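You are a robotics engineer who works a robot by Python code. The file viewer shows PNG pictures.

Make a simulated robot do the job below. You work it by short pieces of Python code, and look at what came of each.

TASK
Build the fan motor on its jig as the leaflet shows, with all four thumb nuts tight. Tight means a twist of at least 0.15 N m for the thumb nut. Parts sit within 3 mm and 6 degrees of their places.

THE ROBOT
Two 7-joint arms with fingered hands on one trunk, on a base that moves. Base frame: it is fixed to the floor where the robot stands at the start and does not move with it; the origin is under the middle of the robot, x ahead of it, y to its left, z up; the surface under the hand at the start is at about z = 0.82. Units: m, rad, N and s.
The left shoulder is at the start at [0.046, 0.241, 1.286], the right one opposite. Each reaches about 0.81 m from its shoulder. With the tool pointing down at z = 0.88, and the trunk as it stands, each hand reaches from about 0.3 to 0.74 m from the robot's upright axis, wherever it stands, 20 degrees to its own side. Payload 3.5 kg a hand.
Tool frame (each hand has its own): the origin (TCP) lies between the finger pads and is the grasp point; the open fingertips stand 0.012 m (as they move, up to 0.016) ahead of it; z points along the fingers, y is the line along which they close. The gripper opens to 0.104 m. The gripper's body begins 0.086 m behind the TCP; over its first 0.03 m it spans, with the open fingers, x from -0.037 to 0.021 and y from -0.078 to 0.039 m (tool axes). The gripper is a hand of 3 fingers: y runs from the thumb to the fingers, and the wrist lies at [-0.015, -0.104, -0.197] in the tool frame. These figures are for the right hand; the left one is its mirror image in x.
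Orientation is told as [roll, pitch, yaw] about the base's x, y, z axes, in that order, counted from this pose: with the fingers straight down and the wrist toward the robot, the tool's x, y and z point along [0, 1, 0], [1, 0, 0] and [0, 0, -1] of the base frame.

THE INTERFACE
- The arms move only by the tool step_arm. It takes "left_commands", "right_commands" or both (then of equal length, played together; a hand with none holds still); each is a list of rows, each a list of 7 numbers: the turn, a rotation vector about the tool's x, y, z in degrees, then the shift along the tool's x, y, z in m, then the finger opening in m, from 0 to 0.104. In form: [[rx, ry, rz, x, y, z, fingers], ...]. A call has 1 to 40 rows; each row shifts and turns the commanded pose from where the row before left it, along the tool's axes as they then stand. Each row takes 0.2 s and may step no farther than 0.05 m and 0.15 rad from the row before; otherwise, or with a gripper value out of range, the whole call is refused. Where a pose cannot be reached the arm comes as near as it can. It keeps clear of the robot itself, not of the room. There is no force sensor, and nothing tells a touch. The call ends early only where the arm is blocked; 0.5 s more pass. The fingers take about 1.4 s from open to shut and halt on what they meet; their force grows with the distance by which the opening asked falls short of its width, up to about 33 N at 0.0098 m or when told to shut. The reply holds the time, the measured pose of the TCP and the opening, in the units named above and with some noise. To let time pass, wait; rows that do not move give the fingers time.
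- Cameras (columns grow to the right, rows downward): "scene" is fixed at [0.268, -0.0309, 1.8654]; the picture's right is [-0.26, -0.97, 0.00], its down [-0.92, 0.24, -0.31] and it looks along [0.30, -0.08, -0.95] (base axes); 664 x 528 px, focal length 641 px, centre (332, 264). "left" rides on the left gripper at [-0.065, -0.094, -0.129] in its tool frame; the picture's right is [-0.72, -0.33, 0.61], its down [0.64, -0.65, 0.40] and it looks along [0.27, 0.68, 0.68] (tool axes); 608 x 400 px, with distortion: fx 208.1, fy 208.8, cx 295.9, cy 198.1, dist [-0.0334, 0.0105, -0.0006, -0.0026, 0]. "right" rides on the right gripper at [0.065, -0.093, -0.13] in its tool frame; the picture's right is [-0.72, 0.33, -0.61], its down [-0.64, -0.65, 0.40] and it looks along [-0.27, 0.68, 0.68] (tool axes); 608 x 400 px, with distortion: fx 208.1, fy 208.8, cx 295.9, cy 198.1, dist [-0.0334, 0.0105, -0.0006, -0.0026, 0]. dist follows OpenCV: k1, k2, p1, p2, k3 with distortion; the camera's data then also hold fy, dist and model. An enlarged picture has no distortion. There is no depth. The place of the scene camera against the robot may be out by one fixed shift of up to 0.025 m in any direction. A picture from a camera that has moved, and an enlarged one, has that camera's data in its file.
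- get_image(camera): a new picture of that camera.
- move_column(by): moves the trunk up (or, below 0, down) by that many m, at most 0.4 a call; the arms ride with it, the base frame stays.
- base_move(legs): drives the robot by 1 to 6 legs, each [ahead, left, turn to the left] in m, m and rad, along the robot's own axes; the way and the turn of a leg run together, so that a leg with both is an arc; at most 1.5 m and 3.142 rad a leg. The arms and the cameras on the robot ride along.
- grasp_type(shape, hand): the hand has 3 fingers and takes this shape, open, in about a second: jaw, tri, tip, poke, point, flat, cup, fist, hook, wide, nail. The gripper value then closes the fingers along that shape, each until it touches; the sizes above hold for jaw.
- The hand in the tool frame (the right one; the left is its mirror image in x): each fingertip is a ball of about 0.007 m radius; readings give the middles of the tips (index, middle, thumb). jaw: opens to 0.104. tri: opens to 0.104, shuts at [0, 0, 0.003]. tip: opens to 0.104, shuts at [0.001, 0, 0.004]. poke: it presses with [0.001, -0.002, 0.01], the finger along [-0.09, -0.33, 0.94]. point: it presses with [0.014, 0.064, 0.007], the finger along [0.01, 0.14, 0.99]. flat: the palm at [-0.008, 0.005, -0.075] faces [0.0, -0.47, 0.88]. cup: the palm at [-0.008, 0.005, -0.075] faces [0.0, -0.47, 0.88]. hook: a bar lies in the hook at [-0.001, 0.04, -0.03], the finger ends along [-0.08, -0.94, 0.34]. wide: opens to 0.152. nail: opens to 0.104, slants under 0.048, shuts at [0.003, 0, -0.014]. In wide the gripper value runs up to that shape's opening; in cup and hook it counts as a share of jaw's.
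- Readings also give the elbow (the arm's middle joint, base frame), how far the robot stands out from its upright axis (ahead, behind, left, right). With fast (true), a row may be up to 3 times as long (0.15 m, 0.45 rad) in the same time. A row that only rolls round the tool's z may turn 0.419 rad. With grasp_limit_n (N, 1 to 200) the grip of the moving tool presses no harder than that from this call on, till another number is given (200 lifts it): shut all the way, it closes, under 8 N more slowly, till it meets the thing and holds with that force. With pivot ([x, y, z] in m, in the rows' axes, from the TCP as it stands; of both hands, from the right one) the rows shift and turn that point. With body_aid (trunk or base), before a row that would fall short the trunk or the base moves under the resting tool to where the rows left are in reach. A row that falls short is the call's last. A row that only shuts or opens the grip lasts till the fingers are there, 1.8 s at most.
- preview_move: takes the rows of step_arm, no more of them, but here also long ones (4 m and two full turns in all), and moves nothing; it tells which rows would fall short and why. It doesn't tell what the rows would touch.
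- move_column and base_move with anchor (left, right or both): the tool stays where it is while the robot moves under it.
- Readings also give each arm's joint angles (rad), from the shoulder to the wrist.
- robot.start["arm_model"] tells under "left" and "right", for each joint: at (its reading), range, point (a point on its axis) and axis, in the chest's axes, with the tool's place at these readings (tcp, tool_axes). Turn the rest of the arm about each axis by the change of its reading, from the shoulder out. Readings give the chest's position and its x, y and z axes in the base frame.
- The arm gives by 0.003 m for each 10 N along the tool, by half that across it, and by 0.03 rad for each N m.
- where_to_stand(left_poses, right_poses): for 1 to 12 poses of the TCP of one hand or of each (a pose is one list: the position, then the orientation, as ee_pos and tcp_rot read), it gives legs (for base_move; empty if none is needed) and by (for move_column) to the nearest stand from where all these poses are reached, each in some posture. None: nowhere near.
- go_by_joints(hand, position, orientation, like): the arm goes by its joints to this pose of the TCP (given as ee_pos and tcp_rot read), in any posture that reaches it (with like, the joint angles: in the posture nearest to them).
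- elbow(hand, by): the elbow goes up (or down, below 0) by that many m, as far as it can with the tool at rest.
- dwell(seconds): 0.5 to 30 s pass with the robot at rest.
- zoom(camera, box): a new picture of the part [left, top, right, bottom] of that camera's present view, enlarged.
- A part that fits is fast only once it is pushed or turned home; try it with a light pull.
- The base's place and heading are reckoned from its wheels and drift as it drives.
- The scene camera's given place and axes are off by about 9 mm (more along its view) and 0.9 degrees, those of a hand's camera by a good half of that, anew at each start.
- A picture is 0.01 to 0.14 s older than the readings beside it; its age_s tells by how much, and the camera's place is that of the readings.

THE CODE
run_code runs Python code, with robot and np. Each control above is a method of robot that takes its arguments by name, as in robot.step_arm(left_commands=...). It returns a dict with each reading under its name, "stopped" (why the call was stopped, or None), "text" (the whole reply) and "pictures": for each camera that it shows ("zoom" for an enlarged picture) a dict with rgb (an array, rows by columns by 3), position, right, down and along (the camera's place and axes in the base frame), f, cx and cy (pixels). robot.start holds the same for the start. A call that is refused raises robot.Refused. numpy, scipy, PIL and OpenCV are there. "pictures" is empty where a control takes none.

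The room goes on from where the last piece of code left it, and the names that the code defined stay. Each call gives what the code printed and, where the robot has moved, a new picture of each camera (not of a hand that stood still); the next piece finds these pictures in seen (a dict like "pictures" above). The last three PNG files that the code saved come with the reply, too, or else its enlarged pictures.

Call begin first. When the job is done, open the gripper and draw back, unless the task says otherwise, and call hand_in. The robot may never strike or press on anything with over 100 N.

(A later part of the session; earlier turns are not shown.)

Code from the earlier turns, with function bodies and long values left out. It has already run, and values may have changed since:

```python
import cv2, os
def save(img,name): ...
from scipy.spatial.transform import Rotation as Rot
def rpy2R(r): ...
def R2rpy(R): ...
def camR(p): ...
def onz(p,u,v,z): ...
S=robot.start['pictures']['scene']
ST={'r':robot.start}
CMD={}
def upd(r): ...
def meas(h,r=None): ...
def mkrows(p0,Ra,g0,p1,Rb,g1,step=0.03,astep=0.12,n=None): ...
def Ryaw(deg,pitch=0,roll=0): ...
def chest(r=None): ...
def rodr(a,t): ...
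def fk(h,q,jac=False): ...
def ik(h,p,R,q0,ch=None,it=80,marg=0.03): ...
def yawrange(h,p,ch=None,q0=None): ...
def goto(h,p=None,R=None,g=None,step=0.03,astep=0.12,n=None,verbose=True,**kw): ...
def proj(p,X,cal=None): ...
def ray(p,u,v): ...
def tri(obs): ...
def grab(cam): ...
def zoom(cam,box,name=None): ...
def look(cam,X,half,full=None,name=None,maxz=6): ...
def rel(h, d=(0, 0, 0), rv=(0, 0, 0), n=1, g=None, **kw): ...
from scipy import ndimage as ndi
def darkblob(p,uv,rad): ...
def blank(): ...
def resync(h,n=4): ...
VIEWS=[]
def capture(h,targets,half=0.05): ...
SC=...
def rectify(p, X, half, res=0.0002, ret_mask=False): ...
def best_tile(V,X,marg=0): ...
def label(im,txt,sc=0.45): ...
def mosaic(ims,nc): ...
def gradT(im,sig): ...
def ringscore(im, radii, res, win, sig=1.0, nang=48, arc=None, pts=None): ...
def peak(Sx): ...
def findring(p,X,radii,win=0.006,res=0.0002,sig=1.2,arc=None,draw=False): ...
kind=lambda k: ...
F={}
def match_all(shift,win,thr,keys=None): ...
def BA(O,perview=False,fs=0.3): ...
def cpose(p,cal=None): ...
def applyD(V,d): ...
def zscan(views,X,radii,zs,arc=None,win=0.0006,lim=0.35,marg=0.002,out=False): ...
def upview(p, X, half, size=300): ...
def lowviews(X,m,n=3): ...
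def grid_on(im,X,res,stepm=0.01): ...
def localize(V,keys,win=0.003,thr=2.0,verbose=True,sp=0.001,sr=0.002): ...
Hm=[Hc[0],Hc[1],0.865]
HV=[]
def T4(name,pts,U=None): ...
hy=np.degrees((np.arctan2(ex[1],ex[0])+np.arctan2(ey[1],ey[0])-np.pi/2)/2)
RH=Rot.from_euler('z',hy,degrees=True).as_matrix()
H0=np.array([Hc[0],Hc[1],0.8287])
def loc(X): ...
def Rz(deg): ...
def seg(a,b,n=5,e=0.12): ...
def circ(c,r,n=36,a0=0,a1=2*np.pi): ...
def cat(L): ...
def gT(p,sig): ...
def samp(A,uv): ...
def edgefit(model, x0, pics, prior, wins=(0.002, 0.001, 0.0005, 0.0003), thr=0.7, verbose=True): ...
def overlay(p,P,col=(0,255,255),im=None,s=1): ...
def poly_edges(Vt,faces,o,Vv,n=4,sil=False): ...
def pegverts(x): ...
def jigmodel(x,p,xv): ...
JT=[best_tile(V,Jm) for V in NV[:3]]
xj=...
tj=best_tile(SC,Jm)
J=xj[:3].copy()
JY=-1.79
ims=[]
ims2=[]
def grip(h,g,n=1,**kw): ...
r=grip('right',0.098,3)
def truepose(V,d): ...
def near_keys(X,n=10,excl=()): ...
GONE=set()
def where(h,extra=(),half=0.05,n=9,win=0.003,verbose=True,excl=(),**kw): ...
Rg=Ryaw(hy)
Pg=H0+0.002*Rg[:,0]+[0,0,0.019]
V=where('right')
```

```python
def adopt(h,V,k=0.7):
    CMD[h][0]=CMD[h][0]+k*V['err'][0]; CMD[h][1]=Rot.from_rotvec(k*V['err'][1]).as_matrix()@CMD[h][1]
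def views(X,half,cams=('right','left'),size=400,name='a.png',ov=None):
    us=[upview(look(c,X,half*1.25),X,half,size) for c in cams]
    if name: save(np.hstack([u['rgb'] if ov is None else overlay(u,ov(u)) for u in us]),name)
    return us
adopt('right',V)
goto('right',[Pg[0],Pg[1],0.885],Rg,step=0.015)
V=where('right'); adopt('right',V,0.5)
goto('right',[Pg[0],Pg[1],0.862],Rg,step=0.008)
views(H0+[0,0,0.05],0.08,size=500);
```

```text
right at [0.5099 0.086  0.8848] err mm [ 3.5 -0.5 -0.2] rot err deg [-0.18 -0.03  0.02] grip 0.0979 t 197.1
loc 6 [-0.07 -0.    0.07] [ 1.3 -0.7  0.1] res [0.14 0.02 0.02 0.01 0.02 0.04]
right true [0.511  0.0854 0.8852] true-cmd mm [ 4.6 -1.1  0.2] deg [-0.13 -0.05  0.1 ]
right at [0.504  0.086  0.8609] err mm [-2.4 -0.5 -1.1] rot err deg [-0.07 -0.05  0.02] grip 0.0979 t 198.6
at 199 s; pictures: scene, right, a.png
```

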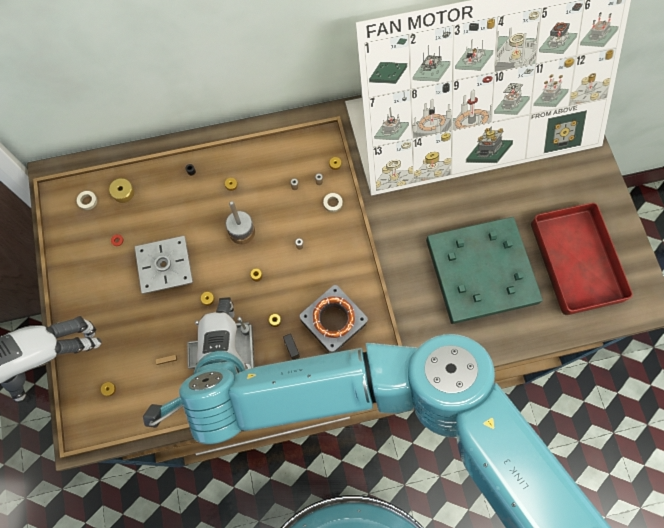

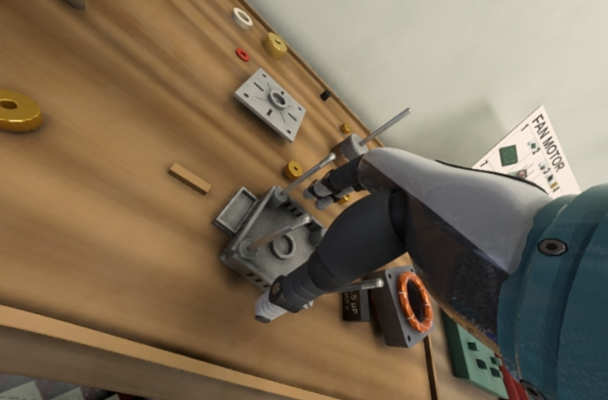

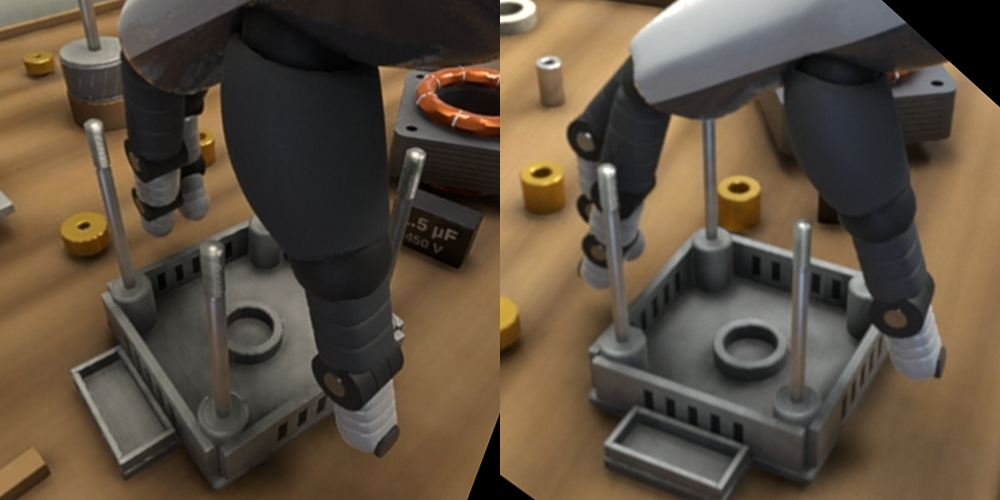

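```python
def status(h='right'):
    r=ST['r']; print('chest',r['chest position'],'q',r[h+'_joint angles'],'grip',r[h+'_grip_width'],r[h+'_fingertips'],[l for l in r['text'].split('\n') if ':' not in l or 'allow' in l or 'reach' in l])
status()
V=where('right'); adopt('right',V,0.8)
goto('right',Pg+[0,0,0.001],Rg,step=0.005); status()
V=where('right')
views(H0+[0,0,0.05],0.08,size=500);
```

```text
chest [0.0459, 0.0011, 1.207] q [1.344, -0.101, -1.646, 1.333, 0.59, -1.524, 1.696] grip 0.0979 [[0.0065, 0.0561, 0.0041], [-0.0113, 0.0562, 0.0046], [0.0002, -0.0566, 0.0032]] ["right joints allow a turn about the tool's z of: [0.698, -2.269]"]
loc 5 [-0.04  0.03  0.  ] [-0.7  0.2  0.5] res [0.08 0.02 0.04 0.03 0.01]
right true [0.5033 0.0861 0.8616] true-cmd mm [-3.1 -0.4 -0.4] deg [-0.11 -0.01  0.03]
right at [0.5075 0.087  0.8492] err mm [1.1 0.5 0.5] rot err deg [ 0.22 -0.1  -0.38] grip 0.0979 t 200.2
chest [0.0459, 0.0011, 1.207] q [1.323, -0.112, -1.655, 1.29, 0.571, -1.489, 1.695] grip 0.0979 [[0.0065, 0.0561, 0.0041], [-0.0113, 0.0562, 0.0046], [0.0002, -0.0566, 0.0032]] ["right joints allow a turn about the tool's z of: [0.524, -2.094]"]
loc 5 [-0.05  0.03  0.07] [-0.1 -1.1  0.5] res [0.12 0.02 0.02 0.02 0.02]
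right true [0.5073 0.0859 0.8497] true-cmd mm [ 0.9 -0.6  1. ] deg [ 0.04 -0.11 -0.08]
at 201 s; pictures: scene, right, a.png
```

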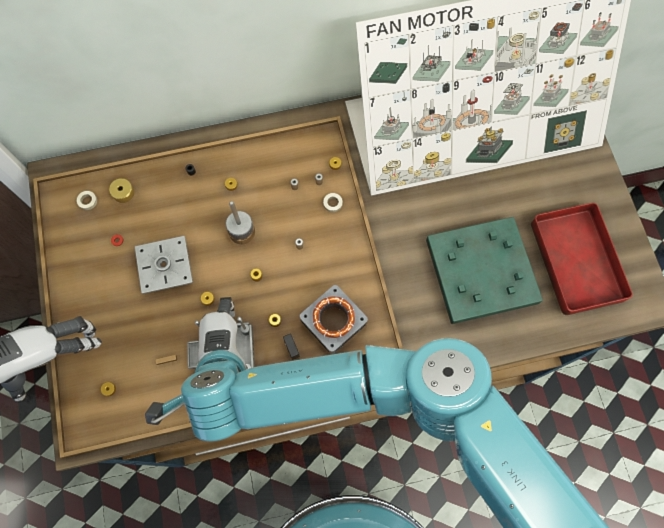

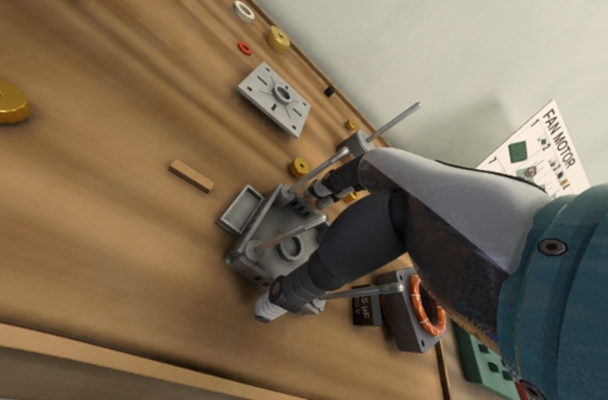

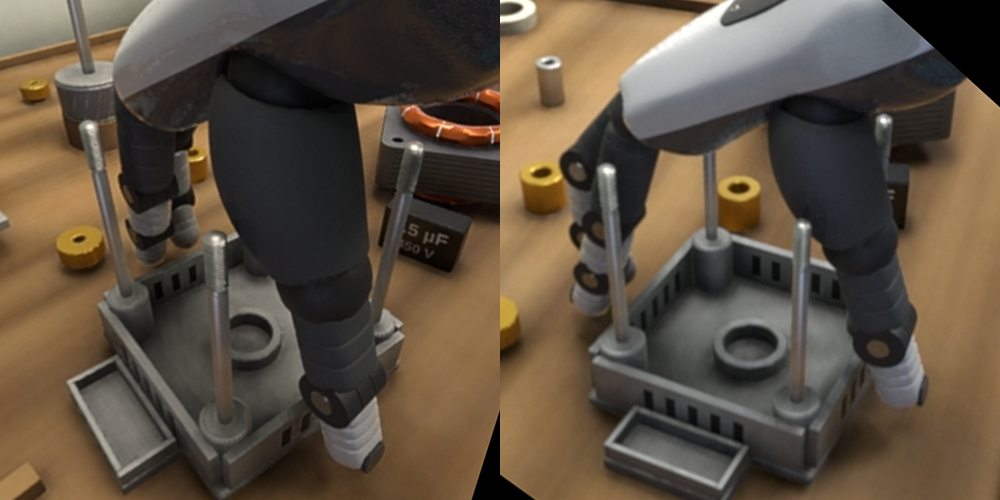

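```python
goto('right',Pg+[0,0,-0.0005],Rg)
grip('right',0.086,2)
r=grip('right',0.0,2,grasp_limit_n=20); status()
goto('right',Pg+[0,0,0.012],step=0.004); status()
V=where('right')
def housing_parts(o):
    # o: camera place in the housing's own frame
    L=[]
    for sx in (-1,1):
        for sy in (-1,1):
            c=np.array([0.031*sx,0.031*sy,0]); d=(o-c)[:2]; d/=np.linalg.norm(d); n=np.array([-d[1],d[0],0])
            for s in (-1,1):
                L.append(seg(c+s*0.0022*n+[0,0,0.030],c+s*0.0022*n+[0,0,0.074],8,0.02))
                L.append(seg(c+s*0.00245*n+[0,0,0.078],c+s*0.00245*n+[0,0,0.088],3,0.02))
            t=c+[0,0,0.0893]; v=(o-t)/np.linalg.norm(o-t); up=np.array([0,0,1.])-v*v[2]; up/=np.linalg.norm(up)
            th=np.linspace(-0.9,0.9,5)[:,None]; L.append((t+0.00245*(np.cos(th)*up+np.sin(th)*n),-np.sin(th)*up+np.cos(th)*n))
    L.append(circ([0,0,0.0148],0.0128,24)); L.append(circ([0,0,0.0148],0.0093,24))
    return L
def rigid(fn,p0,Rb):
    def m(x,p,xv):
        o=cpose(p)[0]; Rv=Rot.from_rotvec(xv[3:6]).as_matrix()@Rb; P,Tn=cat(fn(Rv.T@(o-p0-xv[:3])))
        R=Rot.from_rotvec(x[3:6]).as_matrix()@Rb; return P@R.T+p0+x[:3],Tn@R.T
    return m
def fitpose(fn,p0,Rb,pics,sp=0.003,sr=0.04,syaw=None,sz=None,**kw):
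    m=rigid(fn,np.array(p0,float),Rb); x=edgefit(m,np.zeros(6),pics,[sp,sp,sz or sp,sr,sr,syaw or sr],**kw)
    fitpose.ov=lambda u:m(x,u,x)[0]
    return p0+x[:3],Rot.from_rotvec(x[3:]).as_matrix()@Rb
def ypr(R): return np.degrees(Rot.from_matrix(R).as_euler('xyz')).round(2)
p_,R_=fitpose(housing_parts,H0,RH,[best_tile(W,Hm) for W in HV]); print(p_,ypr(R_))
VL=where('left',[H0+[0,0,0.06]],half=0.075)
V=where('right',[H0+[0,0,0.06]],half=0.08)
pics=[V['tiles'][0],VL['tiles'][0]]
p_,R_=fitpose(housing_parts,H0+[0,0,0.012],RH,pics); print(p_,ypr(R_))
save(mosaic([overlay(t,fitpose.ov(t)) for t in pics],2),'a.png')
```

```text
right at [0.5096 0.086  0.8473] err mm [ 3.2 -0.5  0.1] rot err deg [-0.02 -0.11 -0.15] grip 0.0979 t 201.1
chest [0.046, 0.0011, 1.2069] q [1.318, -0.113, -1.656, 1.286, 0.567, -1.485, 1.696] grip 0.0763 [[0.0053, 0.0459, 0.004], [-0.0113, 0.046, 0.0037], [0.0002, -0.045, 0.0033]] ["right joints allow a turn about the tool's z of: [0.524, -2.094]"]
right at [0.5066 0.0865 0.8593] err mm [ 0.2 -0.  -0.4] rot err deg [ 0.26 -0.16 -0.32] grip 0.0762 t 204.8
chest [0.046, 0.0011, 1.207] q [1.335, -0.103, -1.639, 1.318, 0.579, -1.513, 1.689] grip 0.0762 [[0.0053, 0.0459, 0.004], [-0.0113, 0.046, 0.0037], [0.0002, -0.045, 0.0033]] ["right joints allow a turn about the tool's z of: [0.524, -2.269]"]
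loc 5 [-0.03  0.03  0.05] [-0.6 -0.   0.6] res [0.14 0.   0.02 0.02 0.02]
right true [0.5059 0.0868 0.8598] true-cmd mm [-0.5  0.2  0.1] deg [ 0.23 -0.13 -0.27]
fit pts [(121, 156), (130, 156), (127, 156), (131, 156)] med mm 0.129
[0.506  0.0846 0.825 ] [-0.14  0.05 -9.97]
loc 4 [-0.03 -0.04 -0.09] [0.2 0.2 1.2] res [0.01 0.05 0.06 0.02]
left true [0.5203 0.3009 0.961 ] true-cmd mm [0.3 0.9 1. ] deg [-0.36  0.   -0.4 ]
loc 5 [-0.04  0.03  0.04] [-0.6 -0.2  0.6] res [0.07 0.02 0.02 0.03 0.01]
right true [0.5059 0.0867 0.8598] true-cmd mm [-0.5  0.2  0.1] deg [ 0.11 -0.11 -0.22]
fit pts [(90, 156), (98, 156)] med mm 0.147
[0.5067 0.085  0.8381] [  1.16   0.91 -10.13]
at 206 s; pictures: scene, right, a.png
```

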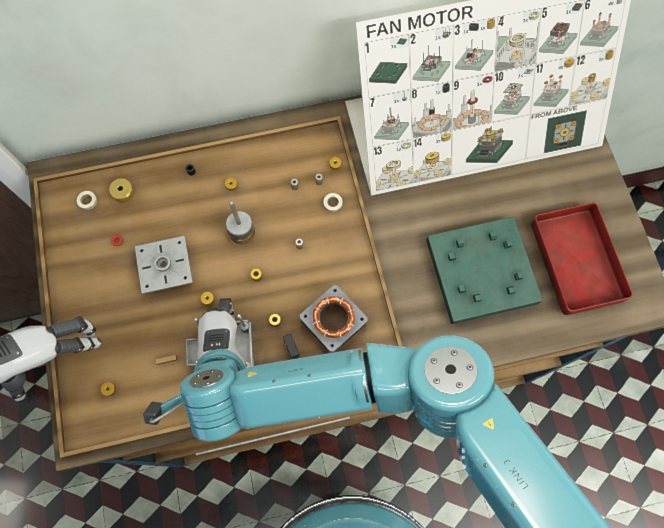

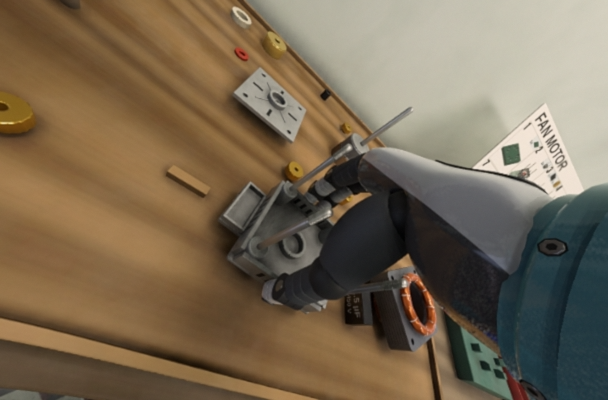

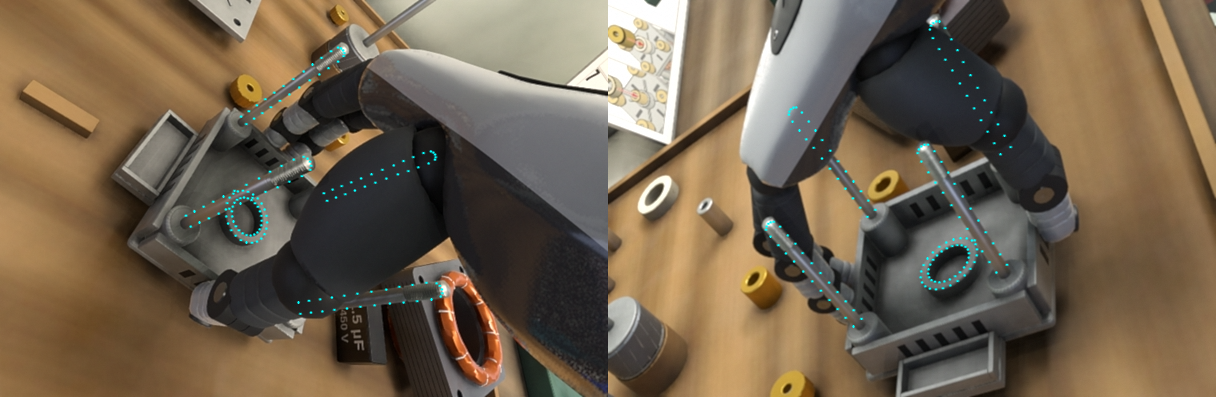

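```python
HD=dict(r=0.0022,rt=0.00245,tip=0.0893,bz=0.011,bo=0.0128,bi=0.0093)
def housing_parts(o,D=None,boss=True,z0=0.030):
    D=D or HD; L=[]
    for sx in (-1,1):
        for sy in (-1,1):
            c=np.array([0.03093*sx,0.03093*sy,0]); d=(o-c)[:2]; d/=np.linalg.norm(d); n=np.array([-d[1],d[0],0])
            for s in (-1,1):
                if z0<0.07: L.append(seg(c+s*D['r']*n+[0,0,z0],c+s*D['r']*n+[0,0,0.074],8,0.02))
                L.append(seg(c+s*D['rt']*n+[0,0,max(0.078,z0)],c+s*D['rt']*n+[0,0,0.088],4,0.02))
            t=c+[0,0,D['tip']]; v=(o-t)/np.linalg.norm(o-t); up=np.array([0,0,1.])-v*v[2]; up/=np.linalg.norm(up)
            th=np.linspace(-0.9,0.9,5)[:,None]; L.append((t+D['rt']*(np.cos(th)*up+np.sin(th)*n),-np.sin(th)*up+np.cos(th)*n))
    if boss: L.append(circ([0,0,D['bz']],D['bo'],24)); L.append(circ([0,0,D['bz']],D['bi'],24))
    return L
def hm(x,p,xv):
    P,Tn=cat(housing_parts(RH.T@(cpose(p)[0]-H0),dict(zip(HD,x)))); return P@RH.T+H0,Tn@RH.T
HT=[best_tile(W,Hm) for W in HV]
x=edgefit(hm,list(HD.values()),HT,[0.001]*6); print(x); HD=dict(zip(HD,x))
def hm2(x,p,xv):
    o=RH.T@(cpose(p)[0]-H0); a=np.arctan2(o[1],o[0])
    P,Tn=cat([circ([0,0,x[0]],HD['bo'],12,a-1,a+1),circ([0,0,x[1]],HD['bi'],12,a+np.pi-0.8,a+np.pi+0.8)]); return P@RH.T+H0,Tn@RH.T
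x2=edgefit(hm2,[0.004,0.004],HT,[0.002]*2); print('floor',x2)
p_,R_=fitpose(housing_parts,H0+[0,0,0.012],RH,pics); print(p_,ypr(R_))
ims=[overlay(t,fitpose.ov(t)) for t in pics]
p1,R1=fitpose(housing_parts,H0+[0,0,0.012],RH,pics[:1]); print(p1,ypr(R1))
pt,Rt=V['true']; INH=(Rt.T@(p_-pt),Rt.T@R_); print(INH)
u=upview(HT[2],H0+[0,0,0.02],0.05,397); ims.append(overlay(u,np.vstack([hm(x,u,x)[0],hm2(x2,u,x2)[0]])))
save(np.hstack(ims),'a.png')
```

```text
fit pts [(130, 164), (146, 164), (146, 164), (144, 164)] med mm 0.132
[0.0022 0.0024 0.0899 0.011  0.0127 0.0094]
fit pts [(19, 24), (24, 24), (20, 24), (23, 24)] med mm 0.144
floor [0.0047 0.0047]
fit pts [(92, 164), (105, 164)] med mm 0.149
[0.5074 0.0835 0.8406] [ -0.2   -0.12 -10.06]
fit pts [(95, 164)] med mm 0.11
[0.5076 0.0835 0.8405] [ -0.28  -0.41 -10.06]
(array([-0.0029,  0.002 ,  0.0191]), array([[ 0.0028,  1.    ,  0.0057],
       [ 1.    , -0.0028, -0.0006],
       [-0.0006,  0.0057, -1.    ]]))
at 206 s; pictures: a.png
```

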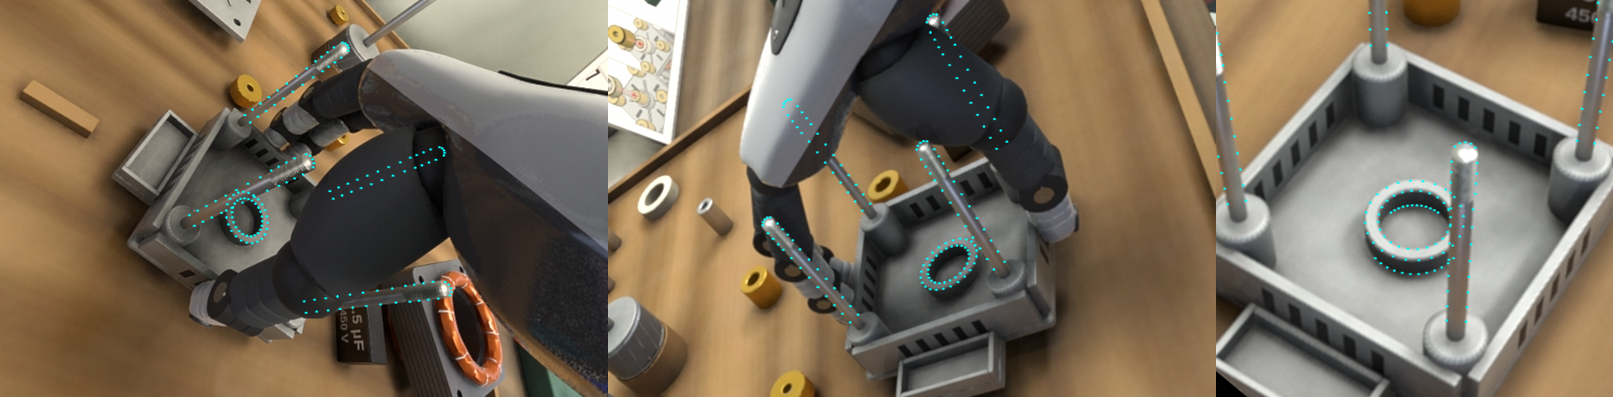

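```python
RJ=Rz(JY)
def jout(x,p,xv):
    o=RJ.T@(cpose(p)[0]-J); L=[]
    for k in range(4):
        n=Rz(90*k)@[1,0,0.]; t=Rz(90*k)@[0,1,0.]
        if o@n<xv[k]-0.01: L.append(seg(n*x[k]-t*0.068+[0,0,x[4]],n*x[k]+t*0.068+[0,0,x[4]],14,0.0))
    if not L: L=[seg([0,0,-1],[0,0.01,-1],1)]
    P,Tn=cat(L); return P@RJ.T+J,Tn@RJ.T
xo=edgefit(jout,[0.075]*4+[-0.0003],JT+[tj],[0.003]*4+[0.0001],wins=(0.004,0.002,0.001,0.0005)); print(xo)
def jigall(p):
    return cat([jigmodel(xj,p,xj),jout(xo,p,xo)])
def locmodel(V,fn,pics=None,sp=0.001,sr=0.002,verbose=True,**kw):
    tc=meas(V['cam'],V['r'])[0]; pics=pics or V['tiles']
    for t in V['tiles']+[V['full']]: t.pop('oR',None)
    cache={id(p):fn(p) for p in pics}
    def m(x,p,xv):
        P,Tn=cache[id(p)]; dR=Rot.from_rotvec(x[:3]).as_matrix(); return (P-tc-x[3:])@dR+tc,Tn@dR
    d=edgefit(m,np.zeros(6),pics,[sr/2]*3+[sp]*3,thr=0.4,verbose=verbose,**kw); applyD(V,d)
    h=V['cam']; V['true']=truepose(V,d); pt,Rt=V['true']; V['d']=d
    V['err']=(pt-CMD[h][0],Rot.from_matrix(Rt@CMD[h][1].T).as_rotvec())
    if verbose: print(h,'d',np.degrees(d[:3]).round(2),(d[3:]*1000).round(1),'true',pt,'true-cmd',(V['err'][0]*1000).round(1),np.degrees(V['err'][1]).round(2))
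    return d
def wherej(h,extra=(),fn=None,verbose=True,**kw):
    upd(robot.dwell(seconds=0.5)); f=grab(h)
    V=dict(cam=h,full=f,r=ST['r'],tiles=[look(h,J+[0,0,0.02],0.09,f)]+[look(h,X,hf,f) for X,hf in extra])
    locmodel(V,fn or jigall,V['tiles'][:1],verbose=verbose,**kw); return V
def tcp_for(pp,Rp,inh):
    Rt=Rp@inh[1].T; return pp-Rt@inh[0],Rt
RHJ=Rz(JY+90)
goto('right',[Pg[0],Pg[1],0.925],step=0.012)
pt,Rt=tcp_for(J+[0,0,0.06],RHJ,INH)
goto('right',[0.50,-0.15,0.93],Ryaw(35),step=0.02,astep=0.08)
goto('right',pt,Rt,step=0.02,astep=0.08)
pt,Rt=tcp_for(J+[0,0,0.025],RHJ,INH); goto('right',pt,Rt,step=0.012); status()
V=wherej('right',[(J+[0,0,0.07],0.075)])
pc,Rc=V['true']; p_,R_=fitpose(housing_parts,pc+Rc@INH[0],Rc@INH[1],V['tiles'][1:]); print(p_-J,ypr(R_))
save(np.hstack([overlay(V['tiles'][0],jigall(V['tiles'][0])[0]),overlay(V['tiles'][1],fitpose.ov(V['tiles'][1]))]),'a.png')
```

```text
fit pts [(18, 28), (22, 28), (15, 28), (19, 28)] med mm 0.144
[ 0.0737  0.074   0.075   0.074  -0.0003]
right at [0.5078 0.0859 0.9233] err mm [ 1.4 -0.6 -1.7] rot err deg [ 0.16 -0.09 -0.32] grip 0.0762 t 207.9
right at [ 0.5007 -0.1495  0.9303] err mm [0.7 0.5 0.3] rot err deg [ 0.25 -0.46 -0.22] grip 0.0759 t 210.9
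right at [ 0.5268 -0.3501  0.9237] err mm [-1.7 -1.3 -0.1] rot err deg [ 0.49 -0.11 -0.1 ] grip 0.0764 t 213.6
right at [ 0.5258 -0.3486  0.8873] err mm [-2.7  0.2 -1.5] rot err deg [ 0.2  -0.16 -0.27] grip 0.0764 t 214.6
chest [0.0459, 0.0009, 1.207] q [1.374, 0.904, -1.426, 1.03, 2.121, -1.319, -1.562] grip 0.0764 [[0.0059, 0.0447, 0.0041], [-0.0113, 0.046, 0.0037], [-0.0004, -0.0456, 0.0027]] ["right joints allow a turn about the tool's z of: [4.538, -0.698]"]
fit pts [(121, 304)] med mm 0.2
right d [ 0.02  0.01 -0.01] [-0.7 -0.   0.1] true [ 0.5253 -0.3485  0.8877] true-cmd [-3.2  0.3 -1.1] [ 0.1  -0.15 -0.29]
fit pts [(105, 164)] med mm 0.147
[-0.0012 -0.0009  0.0238] [-1.74  0.3  88.1 ]
at 215 s; pictures: scene, right, a.png
```

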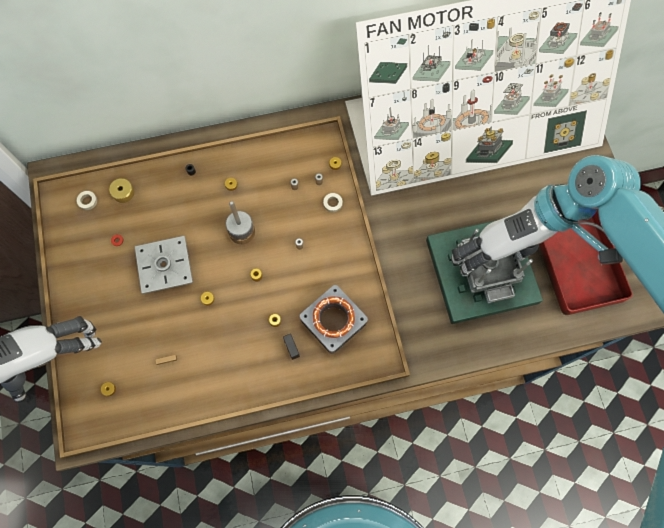

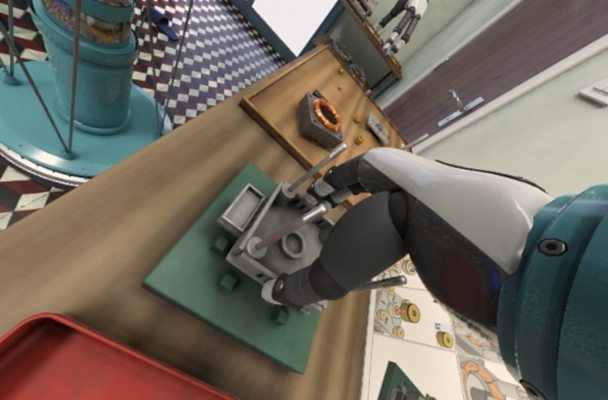

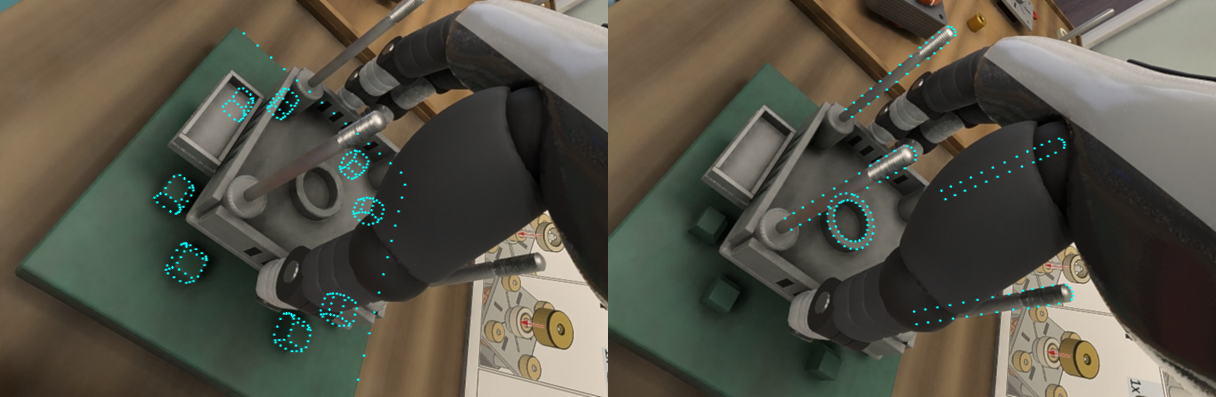

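```python
def greenmask(p):
    if 'gm' not in p:
        a=cv2.GaussianBlur(p['rgb'].astype(np.float32),(0,0),1.0); p['gm']=((a[...,1]>a[...,0]*1.12+1)&(a[...,1]>a[...,2]*1.0)).astype(np.float32)
    return p['gm']
def jigall(p):
    g=greenmask(p); P,Tn=jigmodel(xj,p,xj); ok=samp(cv2.blur(g,(11,11)),proj(p,P)[None])[0]>0.85
    P2,T2=jout(xo,p,xo); P2i=J+(P2-J)*0.96; ok2=samp(cv2.blur(g,(5,5)),proj(p,P2i)[None])[0]>0.85
    return np.vstack([P[ok],P2[ok2]]),np.vstack([Tn[ok],T2[ok2]])
def movepart(h,pnow,Rnow,pgoal,Rgoal,V,kr=1.0,**kw):
    # shift the commanded pose so that the held part goes from (pnow,Rnow) to the goal
    dR=Rot.from_rotvec(kr*Rot.from_matrix(Rgoal@Rnow.T).as_rotvec()).as_matrix(); pt,Rt=V['true']
    new=pgoal+dR@(pt-pnow)
    return goto(h,CMD[h][0]+new-pt,dR@CMD[h][1],**kw)
def hcheck():
    global INH
    V=wherej('right',[(CMD['right'][0]+[0,0,0.025],0.075)]); pc,Rc=V['true']
    p_,R_=fitpose(housing_parts,pc+Rc@INH[0],Rc@INH[1],V['tiles'][1:],sz=0.001,wins=(0.0015,0.001,0.0005,0.0003)); print('housing',((p_-J)*1000).round(1),ypr(R_))
    INH=(Rc.T@(p_-pc),Rc.T@R_); return V,p_,R_
V,p_,R_=hcheck()
movepart('right',p_,R_,J+[0,0,0.015],RHJ,V,kr=0.8,step=0.005)
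V,p_,R_=hcheck()
us=views(J+[0,0,0.03],0.075,cams=('right','scene'),size=560,ov=lambda u:fitpose.ov(u))
```

```text
fit pts [(91, 105)] med mm 0.154
right d [ 0.01  0.01 -0.  ] [-0.8 -0.   0.1] true [ 0.5252 -0.3486  0.8877] true-cmd [-3.3  0.2 -1.1] [ 0.09 -0.15 -0.28]
fit pts [(104, 164)] med mm 0.145
housing [-1.2 -1.2 24.1] [-1.84  0.31 88.03]
right at [ 0.5296 -0.3484  0.8804] err mm [-0.6 -0.6  0.6] rot err deg [ 0.23 -0.26 -0.35] grip 0.0764 t 216.4
fit pts [(83, 98)] med mm 0.148
right d [-0. -0.  0.] [-0.2  0.3  0.8] true [ 0.5294 -0.3483  0.8811] true-cmd [-0.8 -0.5  1.3] [ 0.12 -0.26 -0.35]
fit pts [(47, 164)] med mm 0.148
housing [ 2.8 -0.1 17.6] [-0.5  -0.   87.81]
at 217 s; pictures: scene, right, a.png
```

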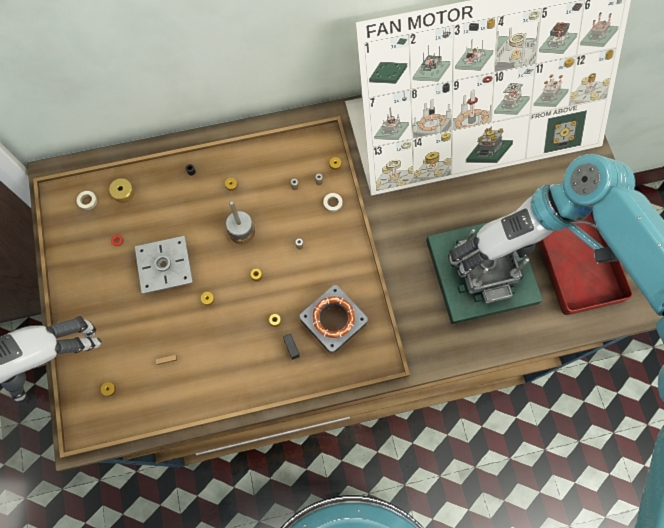

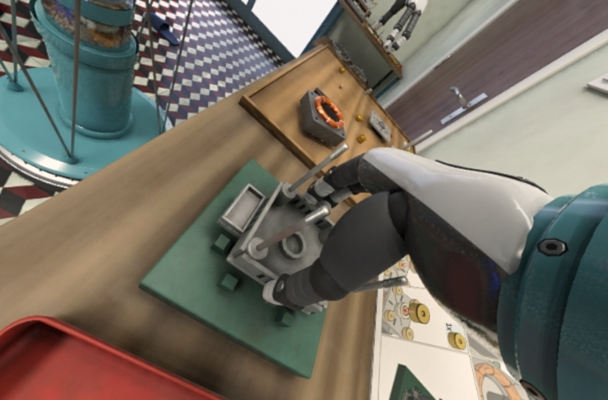

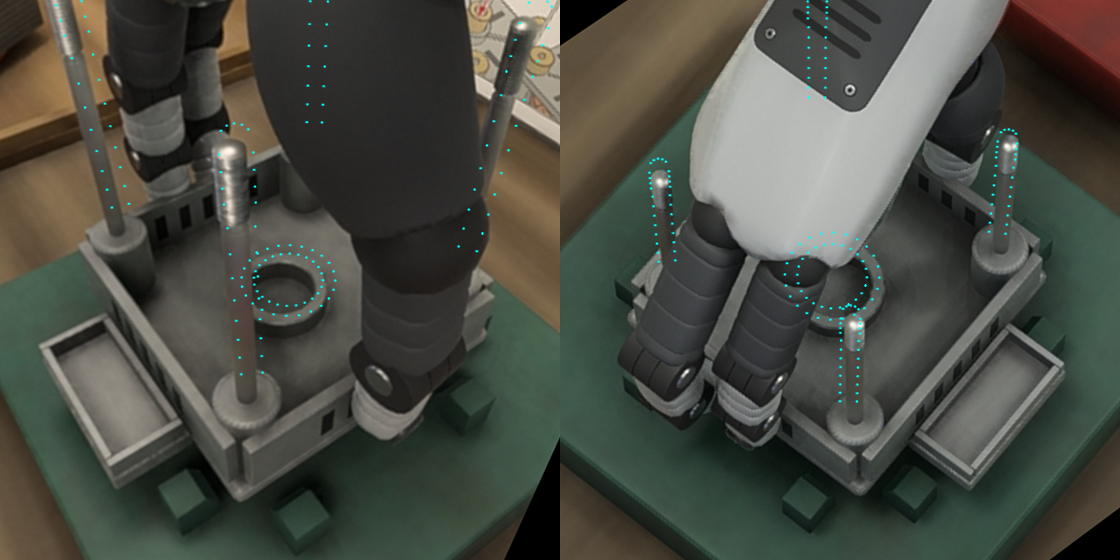

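```python
def escore(p,P,Tn,sig=1.5):
    uv=proj(p,P); t=proj(p,P+1e-4*Tn)-uv; t/=np.linalg.norm(t,axis=1,keepdims=True); nu,nv=-t[:,1],t[:,0]
    a,b,c=[samp(A,uv[None])[0] for A in gT(p,sig)]
    al=np.sqrt(np.maximum(a*nv*nv+2*b*nu*nv+c*nu*nu,0)); ac=np.sqrt(np.maximum(a*nu*nu-2*b*nu*nv+c*nv*nv,0))
    return np.sqrt(np.maximum(al-ac,0))
def coarse(m,pics,rng,st=0.0005,ntop=3):
    gs=[np.arange(-r,r+1e-9,st) if r>0 else np.zeros(1) for r in rng]; G=np.stack(np.meshgrid(*gs,indexing='ij'),-1); sh=G.shape[:3]; G=G.reshape(-1,3); sc=np.zeros(len(G))
    for p in pics:
        P,Tn=m(np.zeros(6),p,np.zeros(6)); uv=proj(p,P); t=proj(p,P+1e-4*Tn)-uv; t/=np.linalg.norm(t,axis=1,keepdims=True); nu,nv=-t[:,1][None],t[:,0][None]
        Jm_=np.stack([(proj(p,P+1e-4*e)-uv)/1e-4 for e in np.eye(3)],-1)
        for i in range(0,len(G),4000):
            U=uv[None]+np.einsum('nij,gj->gni',Jm_,G[i:i+4000]); a,b,c=[samp(A,U) for A in gT(p,1.5)]
            al=np.sqrt(np.maximum(a*nv*nv+2*b*nu*nv+c*nu*nu,0)); ac=np.sqrt(np.maximum(a*nu*nu-2*b*nu*nv+c*nv*nv,0))
            sc[i:i+4000]+=np.sqrt(np.maximum(al-ac,0)).mean(1)
    S3=sc.reshape(sh); pk=(S3==ndi.maximum_filter(S3,3)).ravel(); idx=np.argsort(-sc*pk)[:ntop]
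    return G[idx]
def fitpose(fn,p0,Rb,pics,sp=0.003,sr=0.04,syaw=None,sz=None,rng=(0.004,0.004,0.002),wins=(0.0012,0.0007,0.0004,0.0003),verbose=True,ntop=3,st=0.0005):
    p0=np.array(p0,float); m=rigid(fn,p0,Rb); best=None
    for g in (coarse(m,pics,rng,st,ntop) if rng else [np.zeros(3)]):
        m2=rigid(fn,p0+g,Rb); x=edgefit(m2,np.zeros(6),pics,[sp,sp,sz or sp,sr,sr,syaw or sr],wins=wins,verbose=False)
        s=np.mean([escore(p,*m2(x,p,x)).mean() for p in pics]); x=x.copy(); x[:3]+=g
        if best is None or s>best[0]: best=(s,x,edgefit.q)
    s,x,q=best; fitpose.s=s
    if verbose: print('score %.2f'%s,q)
    fitpose.ov=lambda u:m(x,u,x)[0]
    return p0+x[:3],Rot.from_rotvec(x[3:]).as_matrix()@Rb
def hcheck():
    global INH
    V=wherej('right',[(CMD['right'][0]+[0,0,0.025],0.075)]); pc,Rc=V['true']
    pics=V['tiles'][1:]+[look('scene',CMD['right'][0]+[0,0,0.025],0.07)]
    p_,R_=fitpose(housing_parts,pc+Rc@INH[0],Rc@INH[1],pics); print('housing',((p_-J)*1000).round(1),ypr(R_))
    INH=(Rc.T@(p_-pc),Rc.T@R_); print('in hand',INH[0],ST['r']['right_fingertips']); return V,p_,R_
V,p_,R_=hcheck()
us=views(J+[0,0,0.04],0.075,cams=('right','scene'),size=560,ov=lambda u:fitpose.ov(u))
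```

```text
fit pts [(81, 98)] med mm 0.15
right d [ 0. -0.  0.] [-0.1  0.4  0.7] true [ 0.5295 -0.3483  0.881 ] true-cmd [-0.7 -0.5  1.1] [ 0.12 -0.26 -0.35]
score 1.66 [(96, 164), (97, 164)]
housing [ 0.4  0.5 15.9] [ 0.15  0.25 88.58]
in hand [-0.0028  0.0018  0.0203] [[0.0059, 0.0447, 0.0041], [-0.0113, 0.046, 0.0037], [-0.0009, -0.0436, 0.0027]]
at 217 s; pictures: scene, a.png
```

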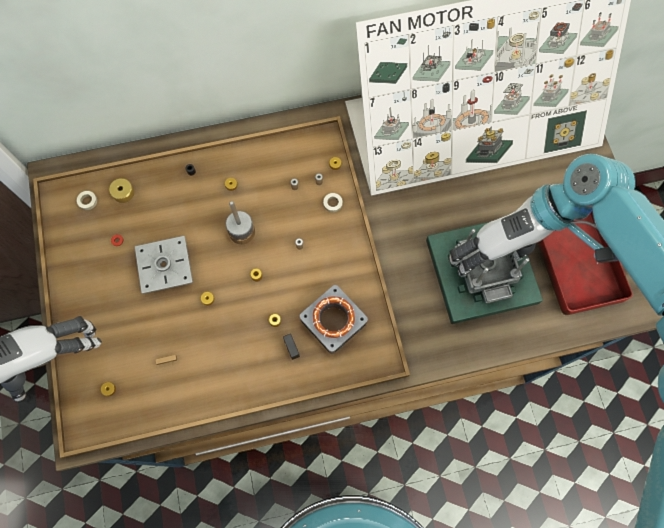

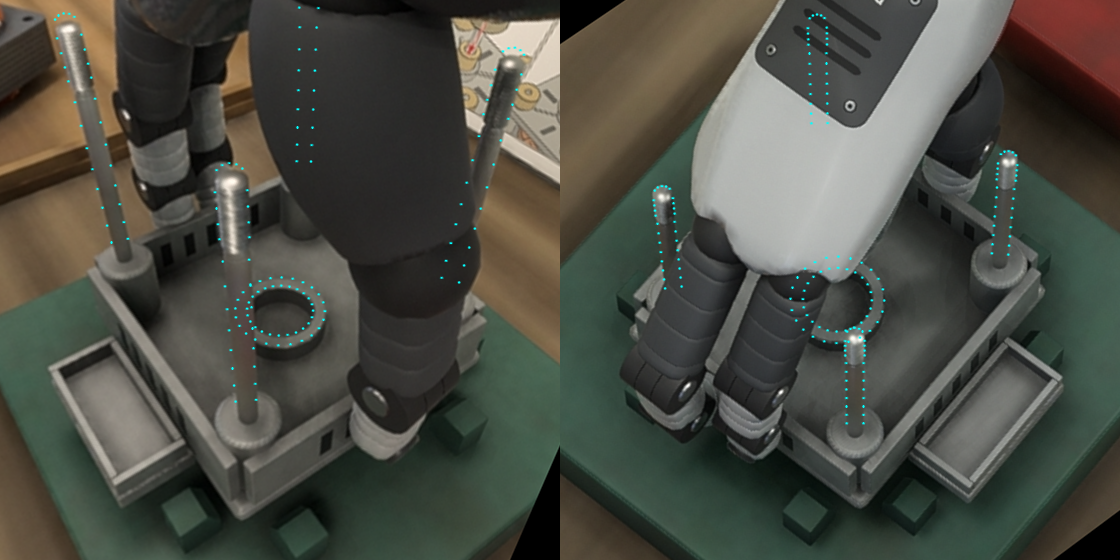

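```python
HD['tip']=0.0893
movepart('right',p_,R_,J+[0,0,0.007],RHJ,V,kr=0.6,step=0.003)
V,p_,R_=hcheck()
if np.abs(p_-J)[:2].max()<0.0015:
    movepart('right',p_,R_,J+[0,0,-0.0008],RHJ,V,kr=0.5,step=0.002)
    V,p_,R_=hcheck()
us=views(J+[0,0,0.04],0.075,cams=('right','scene'),size=560,ov=lambda u:fitpose.ov(u))
```

```text
right at [ 0.5287 -0.3479  0.8704] err mm [-1.   0.4 -0.5] rot err deg [-0.03 -0.16 -0.24] grip 0.0781 t 218.2
fit pts [(65, 77)] med mm 0.14
right d [0. 0. 0.] [0.  0.7 0.6] true [ 0.5288 -0.3469  0.8712] true-cmd [-0.9  1.4  0.3] [-0.03 -0.16 -0.13]
score 1.64 [(105, 164), (90, 164)]
housing [-0.2  0.3  6.7] [ 0.23  0.22 88.37]
in hand [-0.0029  0.0002  0.0197] [[0.0059, 0.0447, 0.0041], [-0.0113, 0.046, 0.0037], [0.0004, -0.046, 0.0029]]
right at [ 0.5299 -0.348   0.8635] err mm [0.1 0.6 0.2] rot err deg [ 0.03 -0.28 -0.05] grip 0.0764 t 219.8
fit pts [(80, 96)] med mm 0.141
right d [0.01 0.   0.  ] [ 0.9 -1.3  0.6] true [ 0.5307 -0.3493  0.8641] true-cmd [ 0.8 -0.6  0.7] [ 0.04 -0.28 -0.05]
score 1.77 [(109, 164), (97, 164)]
housing [0.1 0.  0.4] [-0.04  0.07 87.26]
in hand [-0.0012  0.0022  0.019 ] [[0.0066, 0.0456, 0.0041], [-0.0113, 0.046, 0.0037], [0.0015, -0.0452, 0.0034]]
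at 220 s; pictures: scene, right, a.png
```

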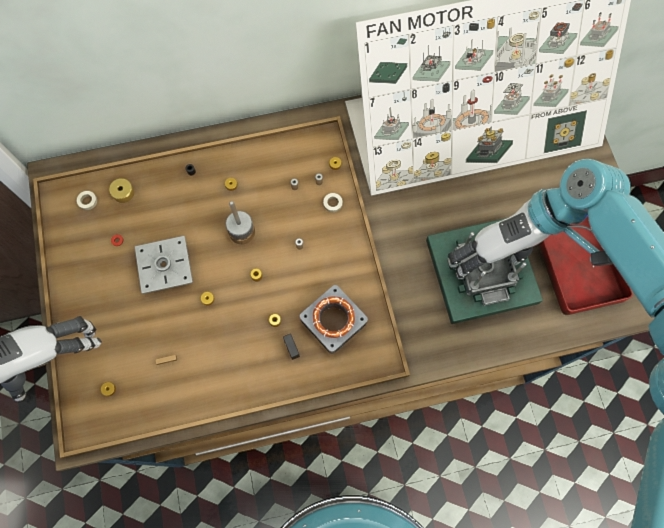

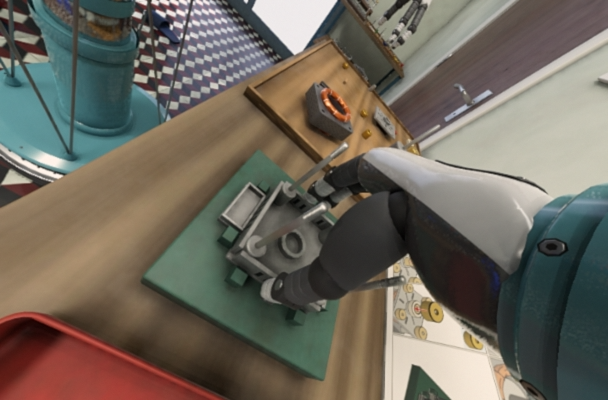

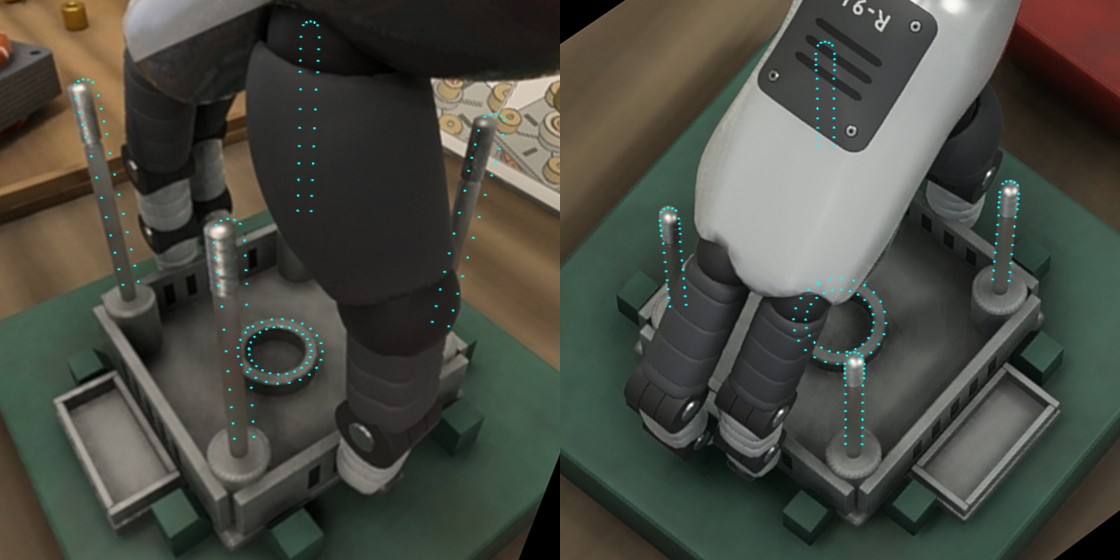

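```python
goto('right',CMD['right'][0]+[0,0,-0.001])
grip('right',0.098,3)
goto('right',CMD['right'][0]+[0,0,0.10],step=0.012)
goto('right',[0.50,-0.36,0.965],Ryaw(30))
V=wherej('right',[(J+[0,0,0.045],0.07)]); sc_=look('scene',J+[0,0,0.04],0.07)
HP,HR=fitpose(housing_parts,J,RHJ,[V['tiles'][1],sc_],rng=(0.002,0.002,0.001)); print((HP-J)*1000,ypr(HR))
def show(pics,X,half,ov=None,size=500,name='a.png'):
    us=[upview(t,X,half,size) for t in pics]
    save(np.hstack([u['rgb'] if ov is None else overlay(u,ov(u)) for u in us]),name); return us
show([V['tiles'][1],sc_],J+[0,0,0.04],0.075,fitpose.ov);
```

```text
right at [ 0.5297 -0.3479  0.8634] err mm [-0.1  0.7  1.1] rot err deg [ 0.03 -0.28 -0.17] grip 0.0782 t 220.6
right at [ 0.5269 -0.349   0.9607] err mm [-2.9 -0.4 -1.6] rot err deg [-0.14 -0.21 -0.05] grip 0.0965 t 224.4
right at [ 0.4993 -0.361   0.9635] err mm [-0.7 -1.  -1.5] rot err deg [ 0.06 -0.23 -0.09] grip 0.0965 t 226.8
fit pts [(94, 100)] med mm 0.164
right d [0.   0.03 0.  ] [ 0.6  0.7 -0.6] true [ 0.4997 -0.3603  0.9631] true-cmd [-0.3 -0.3 -1.9] [ 0.07 -0.2  -0.09]
score 2.30 [(138, 164), (133, 164)]
[-0.3756 -0.1337  0.5486] [ 0.33 -0.14 87.66]
at 227 s; pictures: scene, right, a.png
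```

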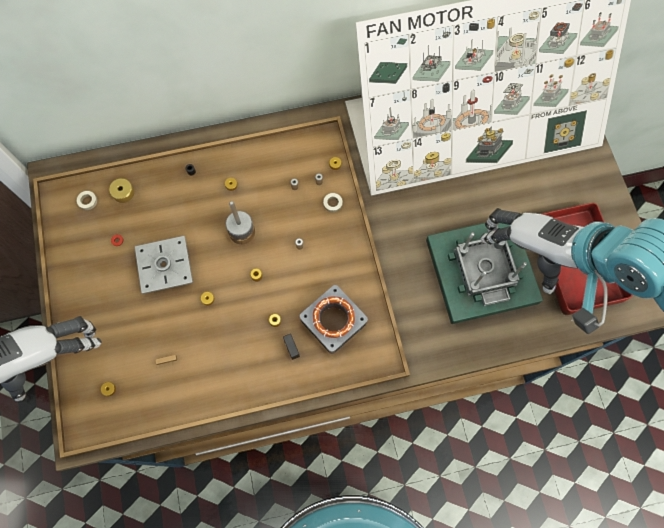

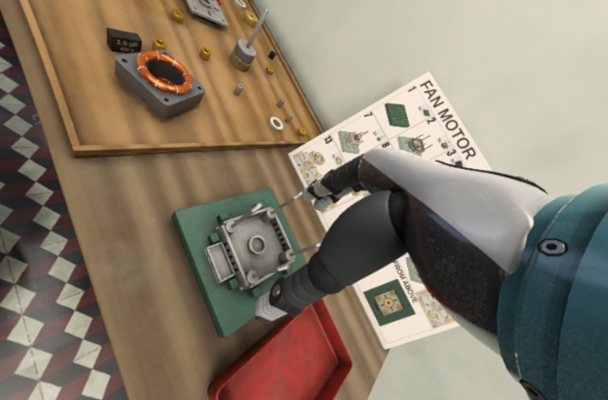

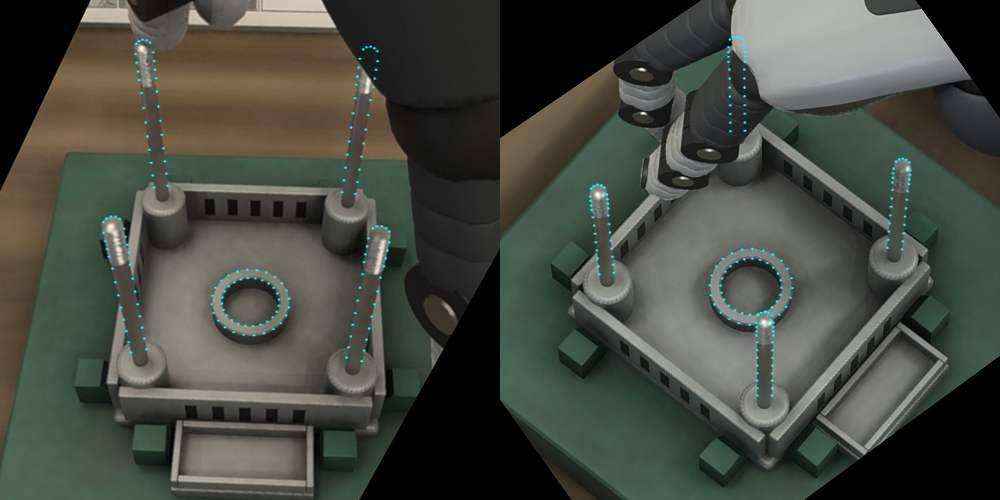

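```python
HP[2]=J[2]; hyaw=ypr(HR)[2]; HR=Rz(hyaw)
BF=[(0,1,3,2),(4,5,7,6),(0,1,5,4),(2,3,7,6),(0,2,6,4),(1,3,7,5)]
def boxv(l,w,h): return np.array([[a*l/2,b*w/2,c*h] for c in (0,1) for a in (-1,1) for b in (-1,1)])
def capm(x,p,xv):
    f=lambda x: boxv(*x[3:6])@Rz(x[2]).T+[x[0],x[1],0.8287]
    return cat(poly_edges(f(x),BF,cpose(p)[0],f(xv),6))
c0=onz(S,291,346,0.848); print(c0)
CT=[t for vi,t in lowviews(c0,0.02,8)]
save(mosaic([grid_on(rectify(t,c0+[0,0,0.001],0.03,0.0002),c0,0.0002) for t in CT[:3]+[best_tile(SC,c0)]],4),'b.png')
xc=edgefit(capm,[c0[0],c0[1],5,0.036,0.013,0.021],CT,[0.003,0.003,5,0.003,0.002,0.002],wins=(0.003,0.002,0.001,0.0005,0.0003)); print(xc)
def rectm(x0,x1,y0,y1,z,n=6): return [seg([x0,y0,z],[x1,y0,z],n),seg([x0,y1,z],[x1,y1,z],n),seg([x0,y0,z],[x0,y1,z],n),seg([x1,y0,z],[x1,y1,z],n)]
def pockm(x,p,xv):
    P,Tn=cat(rectm(-x[0],x[0],x[1],x[2],x[3])+rectm(-x[4],x[4],x[5],x[6],x[3])); return P@RH.T+H0,Tn@RH.T
xp=edgefit(pockm,[0.0185,0.044,0.059,0.0103,0.0205,0.042,0.061],HT,[0.001]*7,wins=(0.001,0.0006,0.0004,0.0003)); print(xp)
ims=[overlay(u,capm(xc,u,xc)[0]) for u in [upview(t,c0-[0,0,0.008],0.03,300) for t in CT[:4]]]
ims+=[overlay(u,pockm(xp,u,xp)[0]) for u in [upview(t,H0+RH@[0,0.05,0.008],0.03,300) for t in HT]]
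save(mosaic(ims,4),'a.png')
```

```text
[ 0.4867 -0.0138  0.848 ]
fit pts [(43, 54), (42, 42), (48, 54), (46, 54), (48, 54), (29, 42), (48, 54), (39, 54)] med mm 0.105
[ 0.487  -0.014   8.6056  0.0348  0.0132  0.0236]
fit pts [(27, 48), (26, 48), (47, 48), (48, 48)] med mm 0.129
[0.0185 0.0445 0.0596 0.0103 0.0205 0.0425 0.0616]
at 227 s; pictures: b.png, a.png
```

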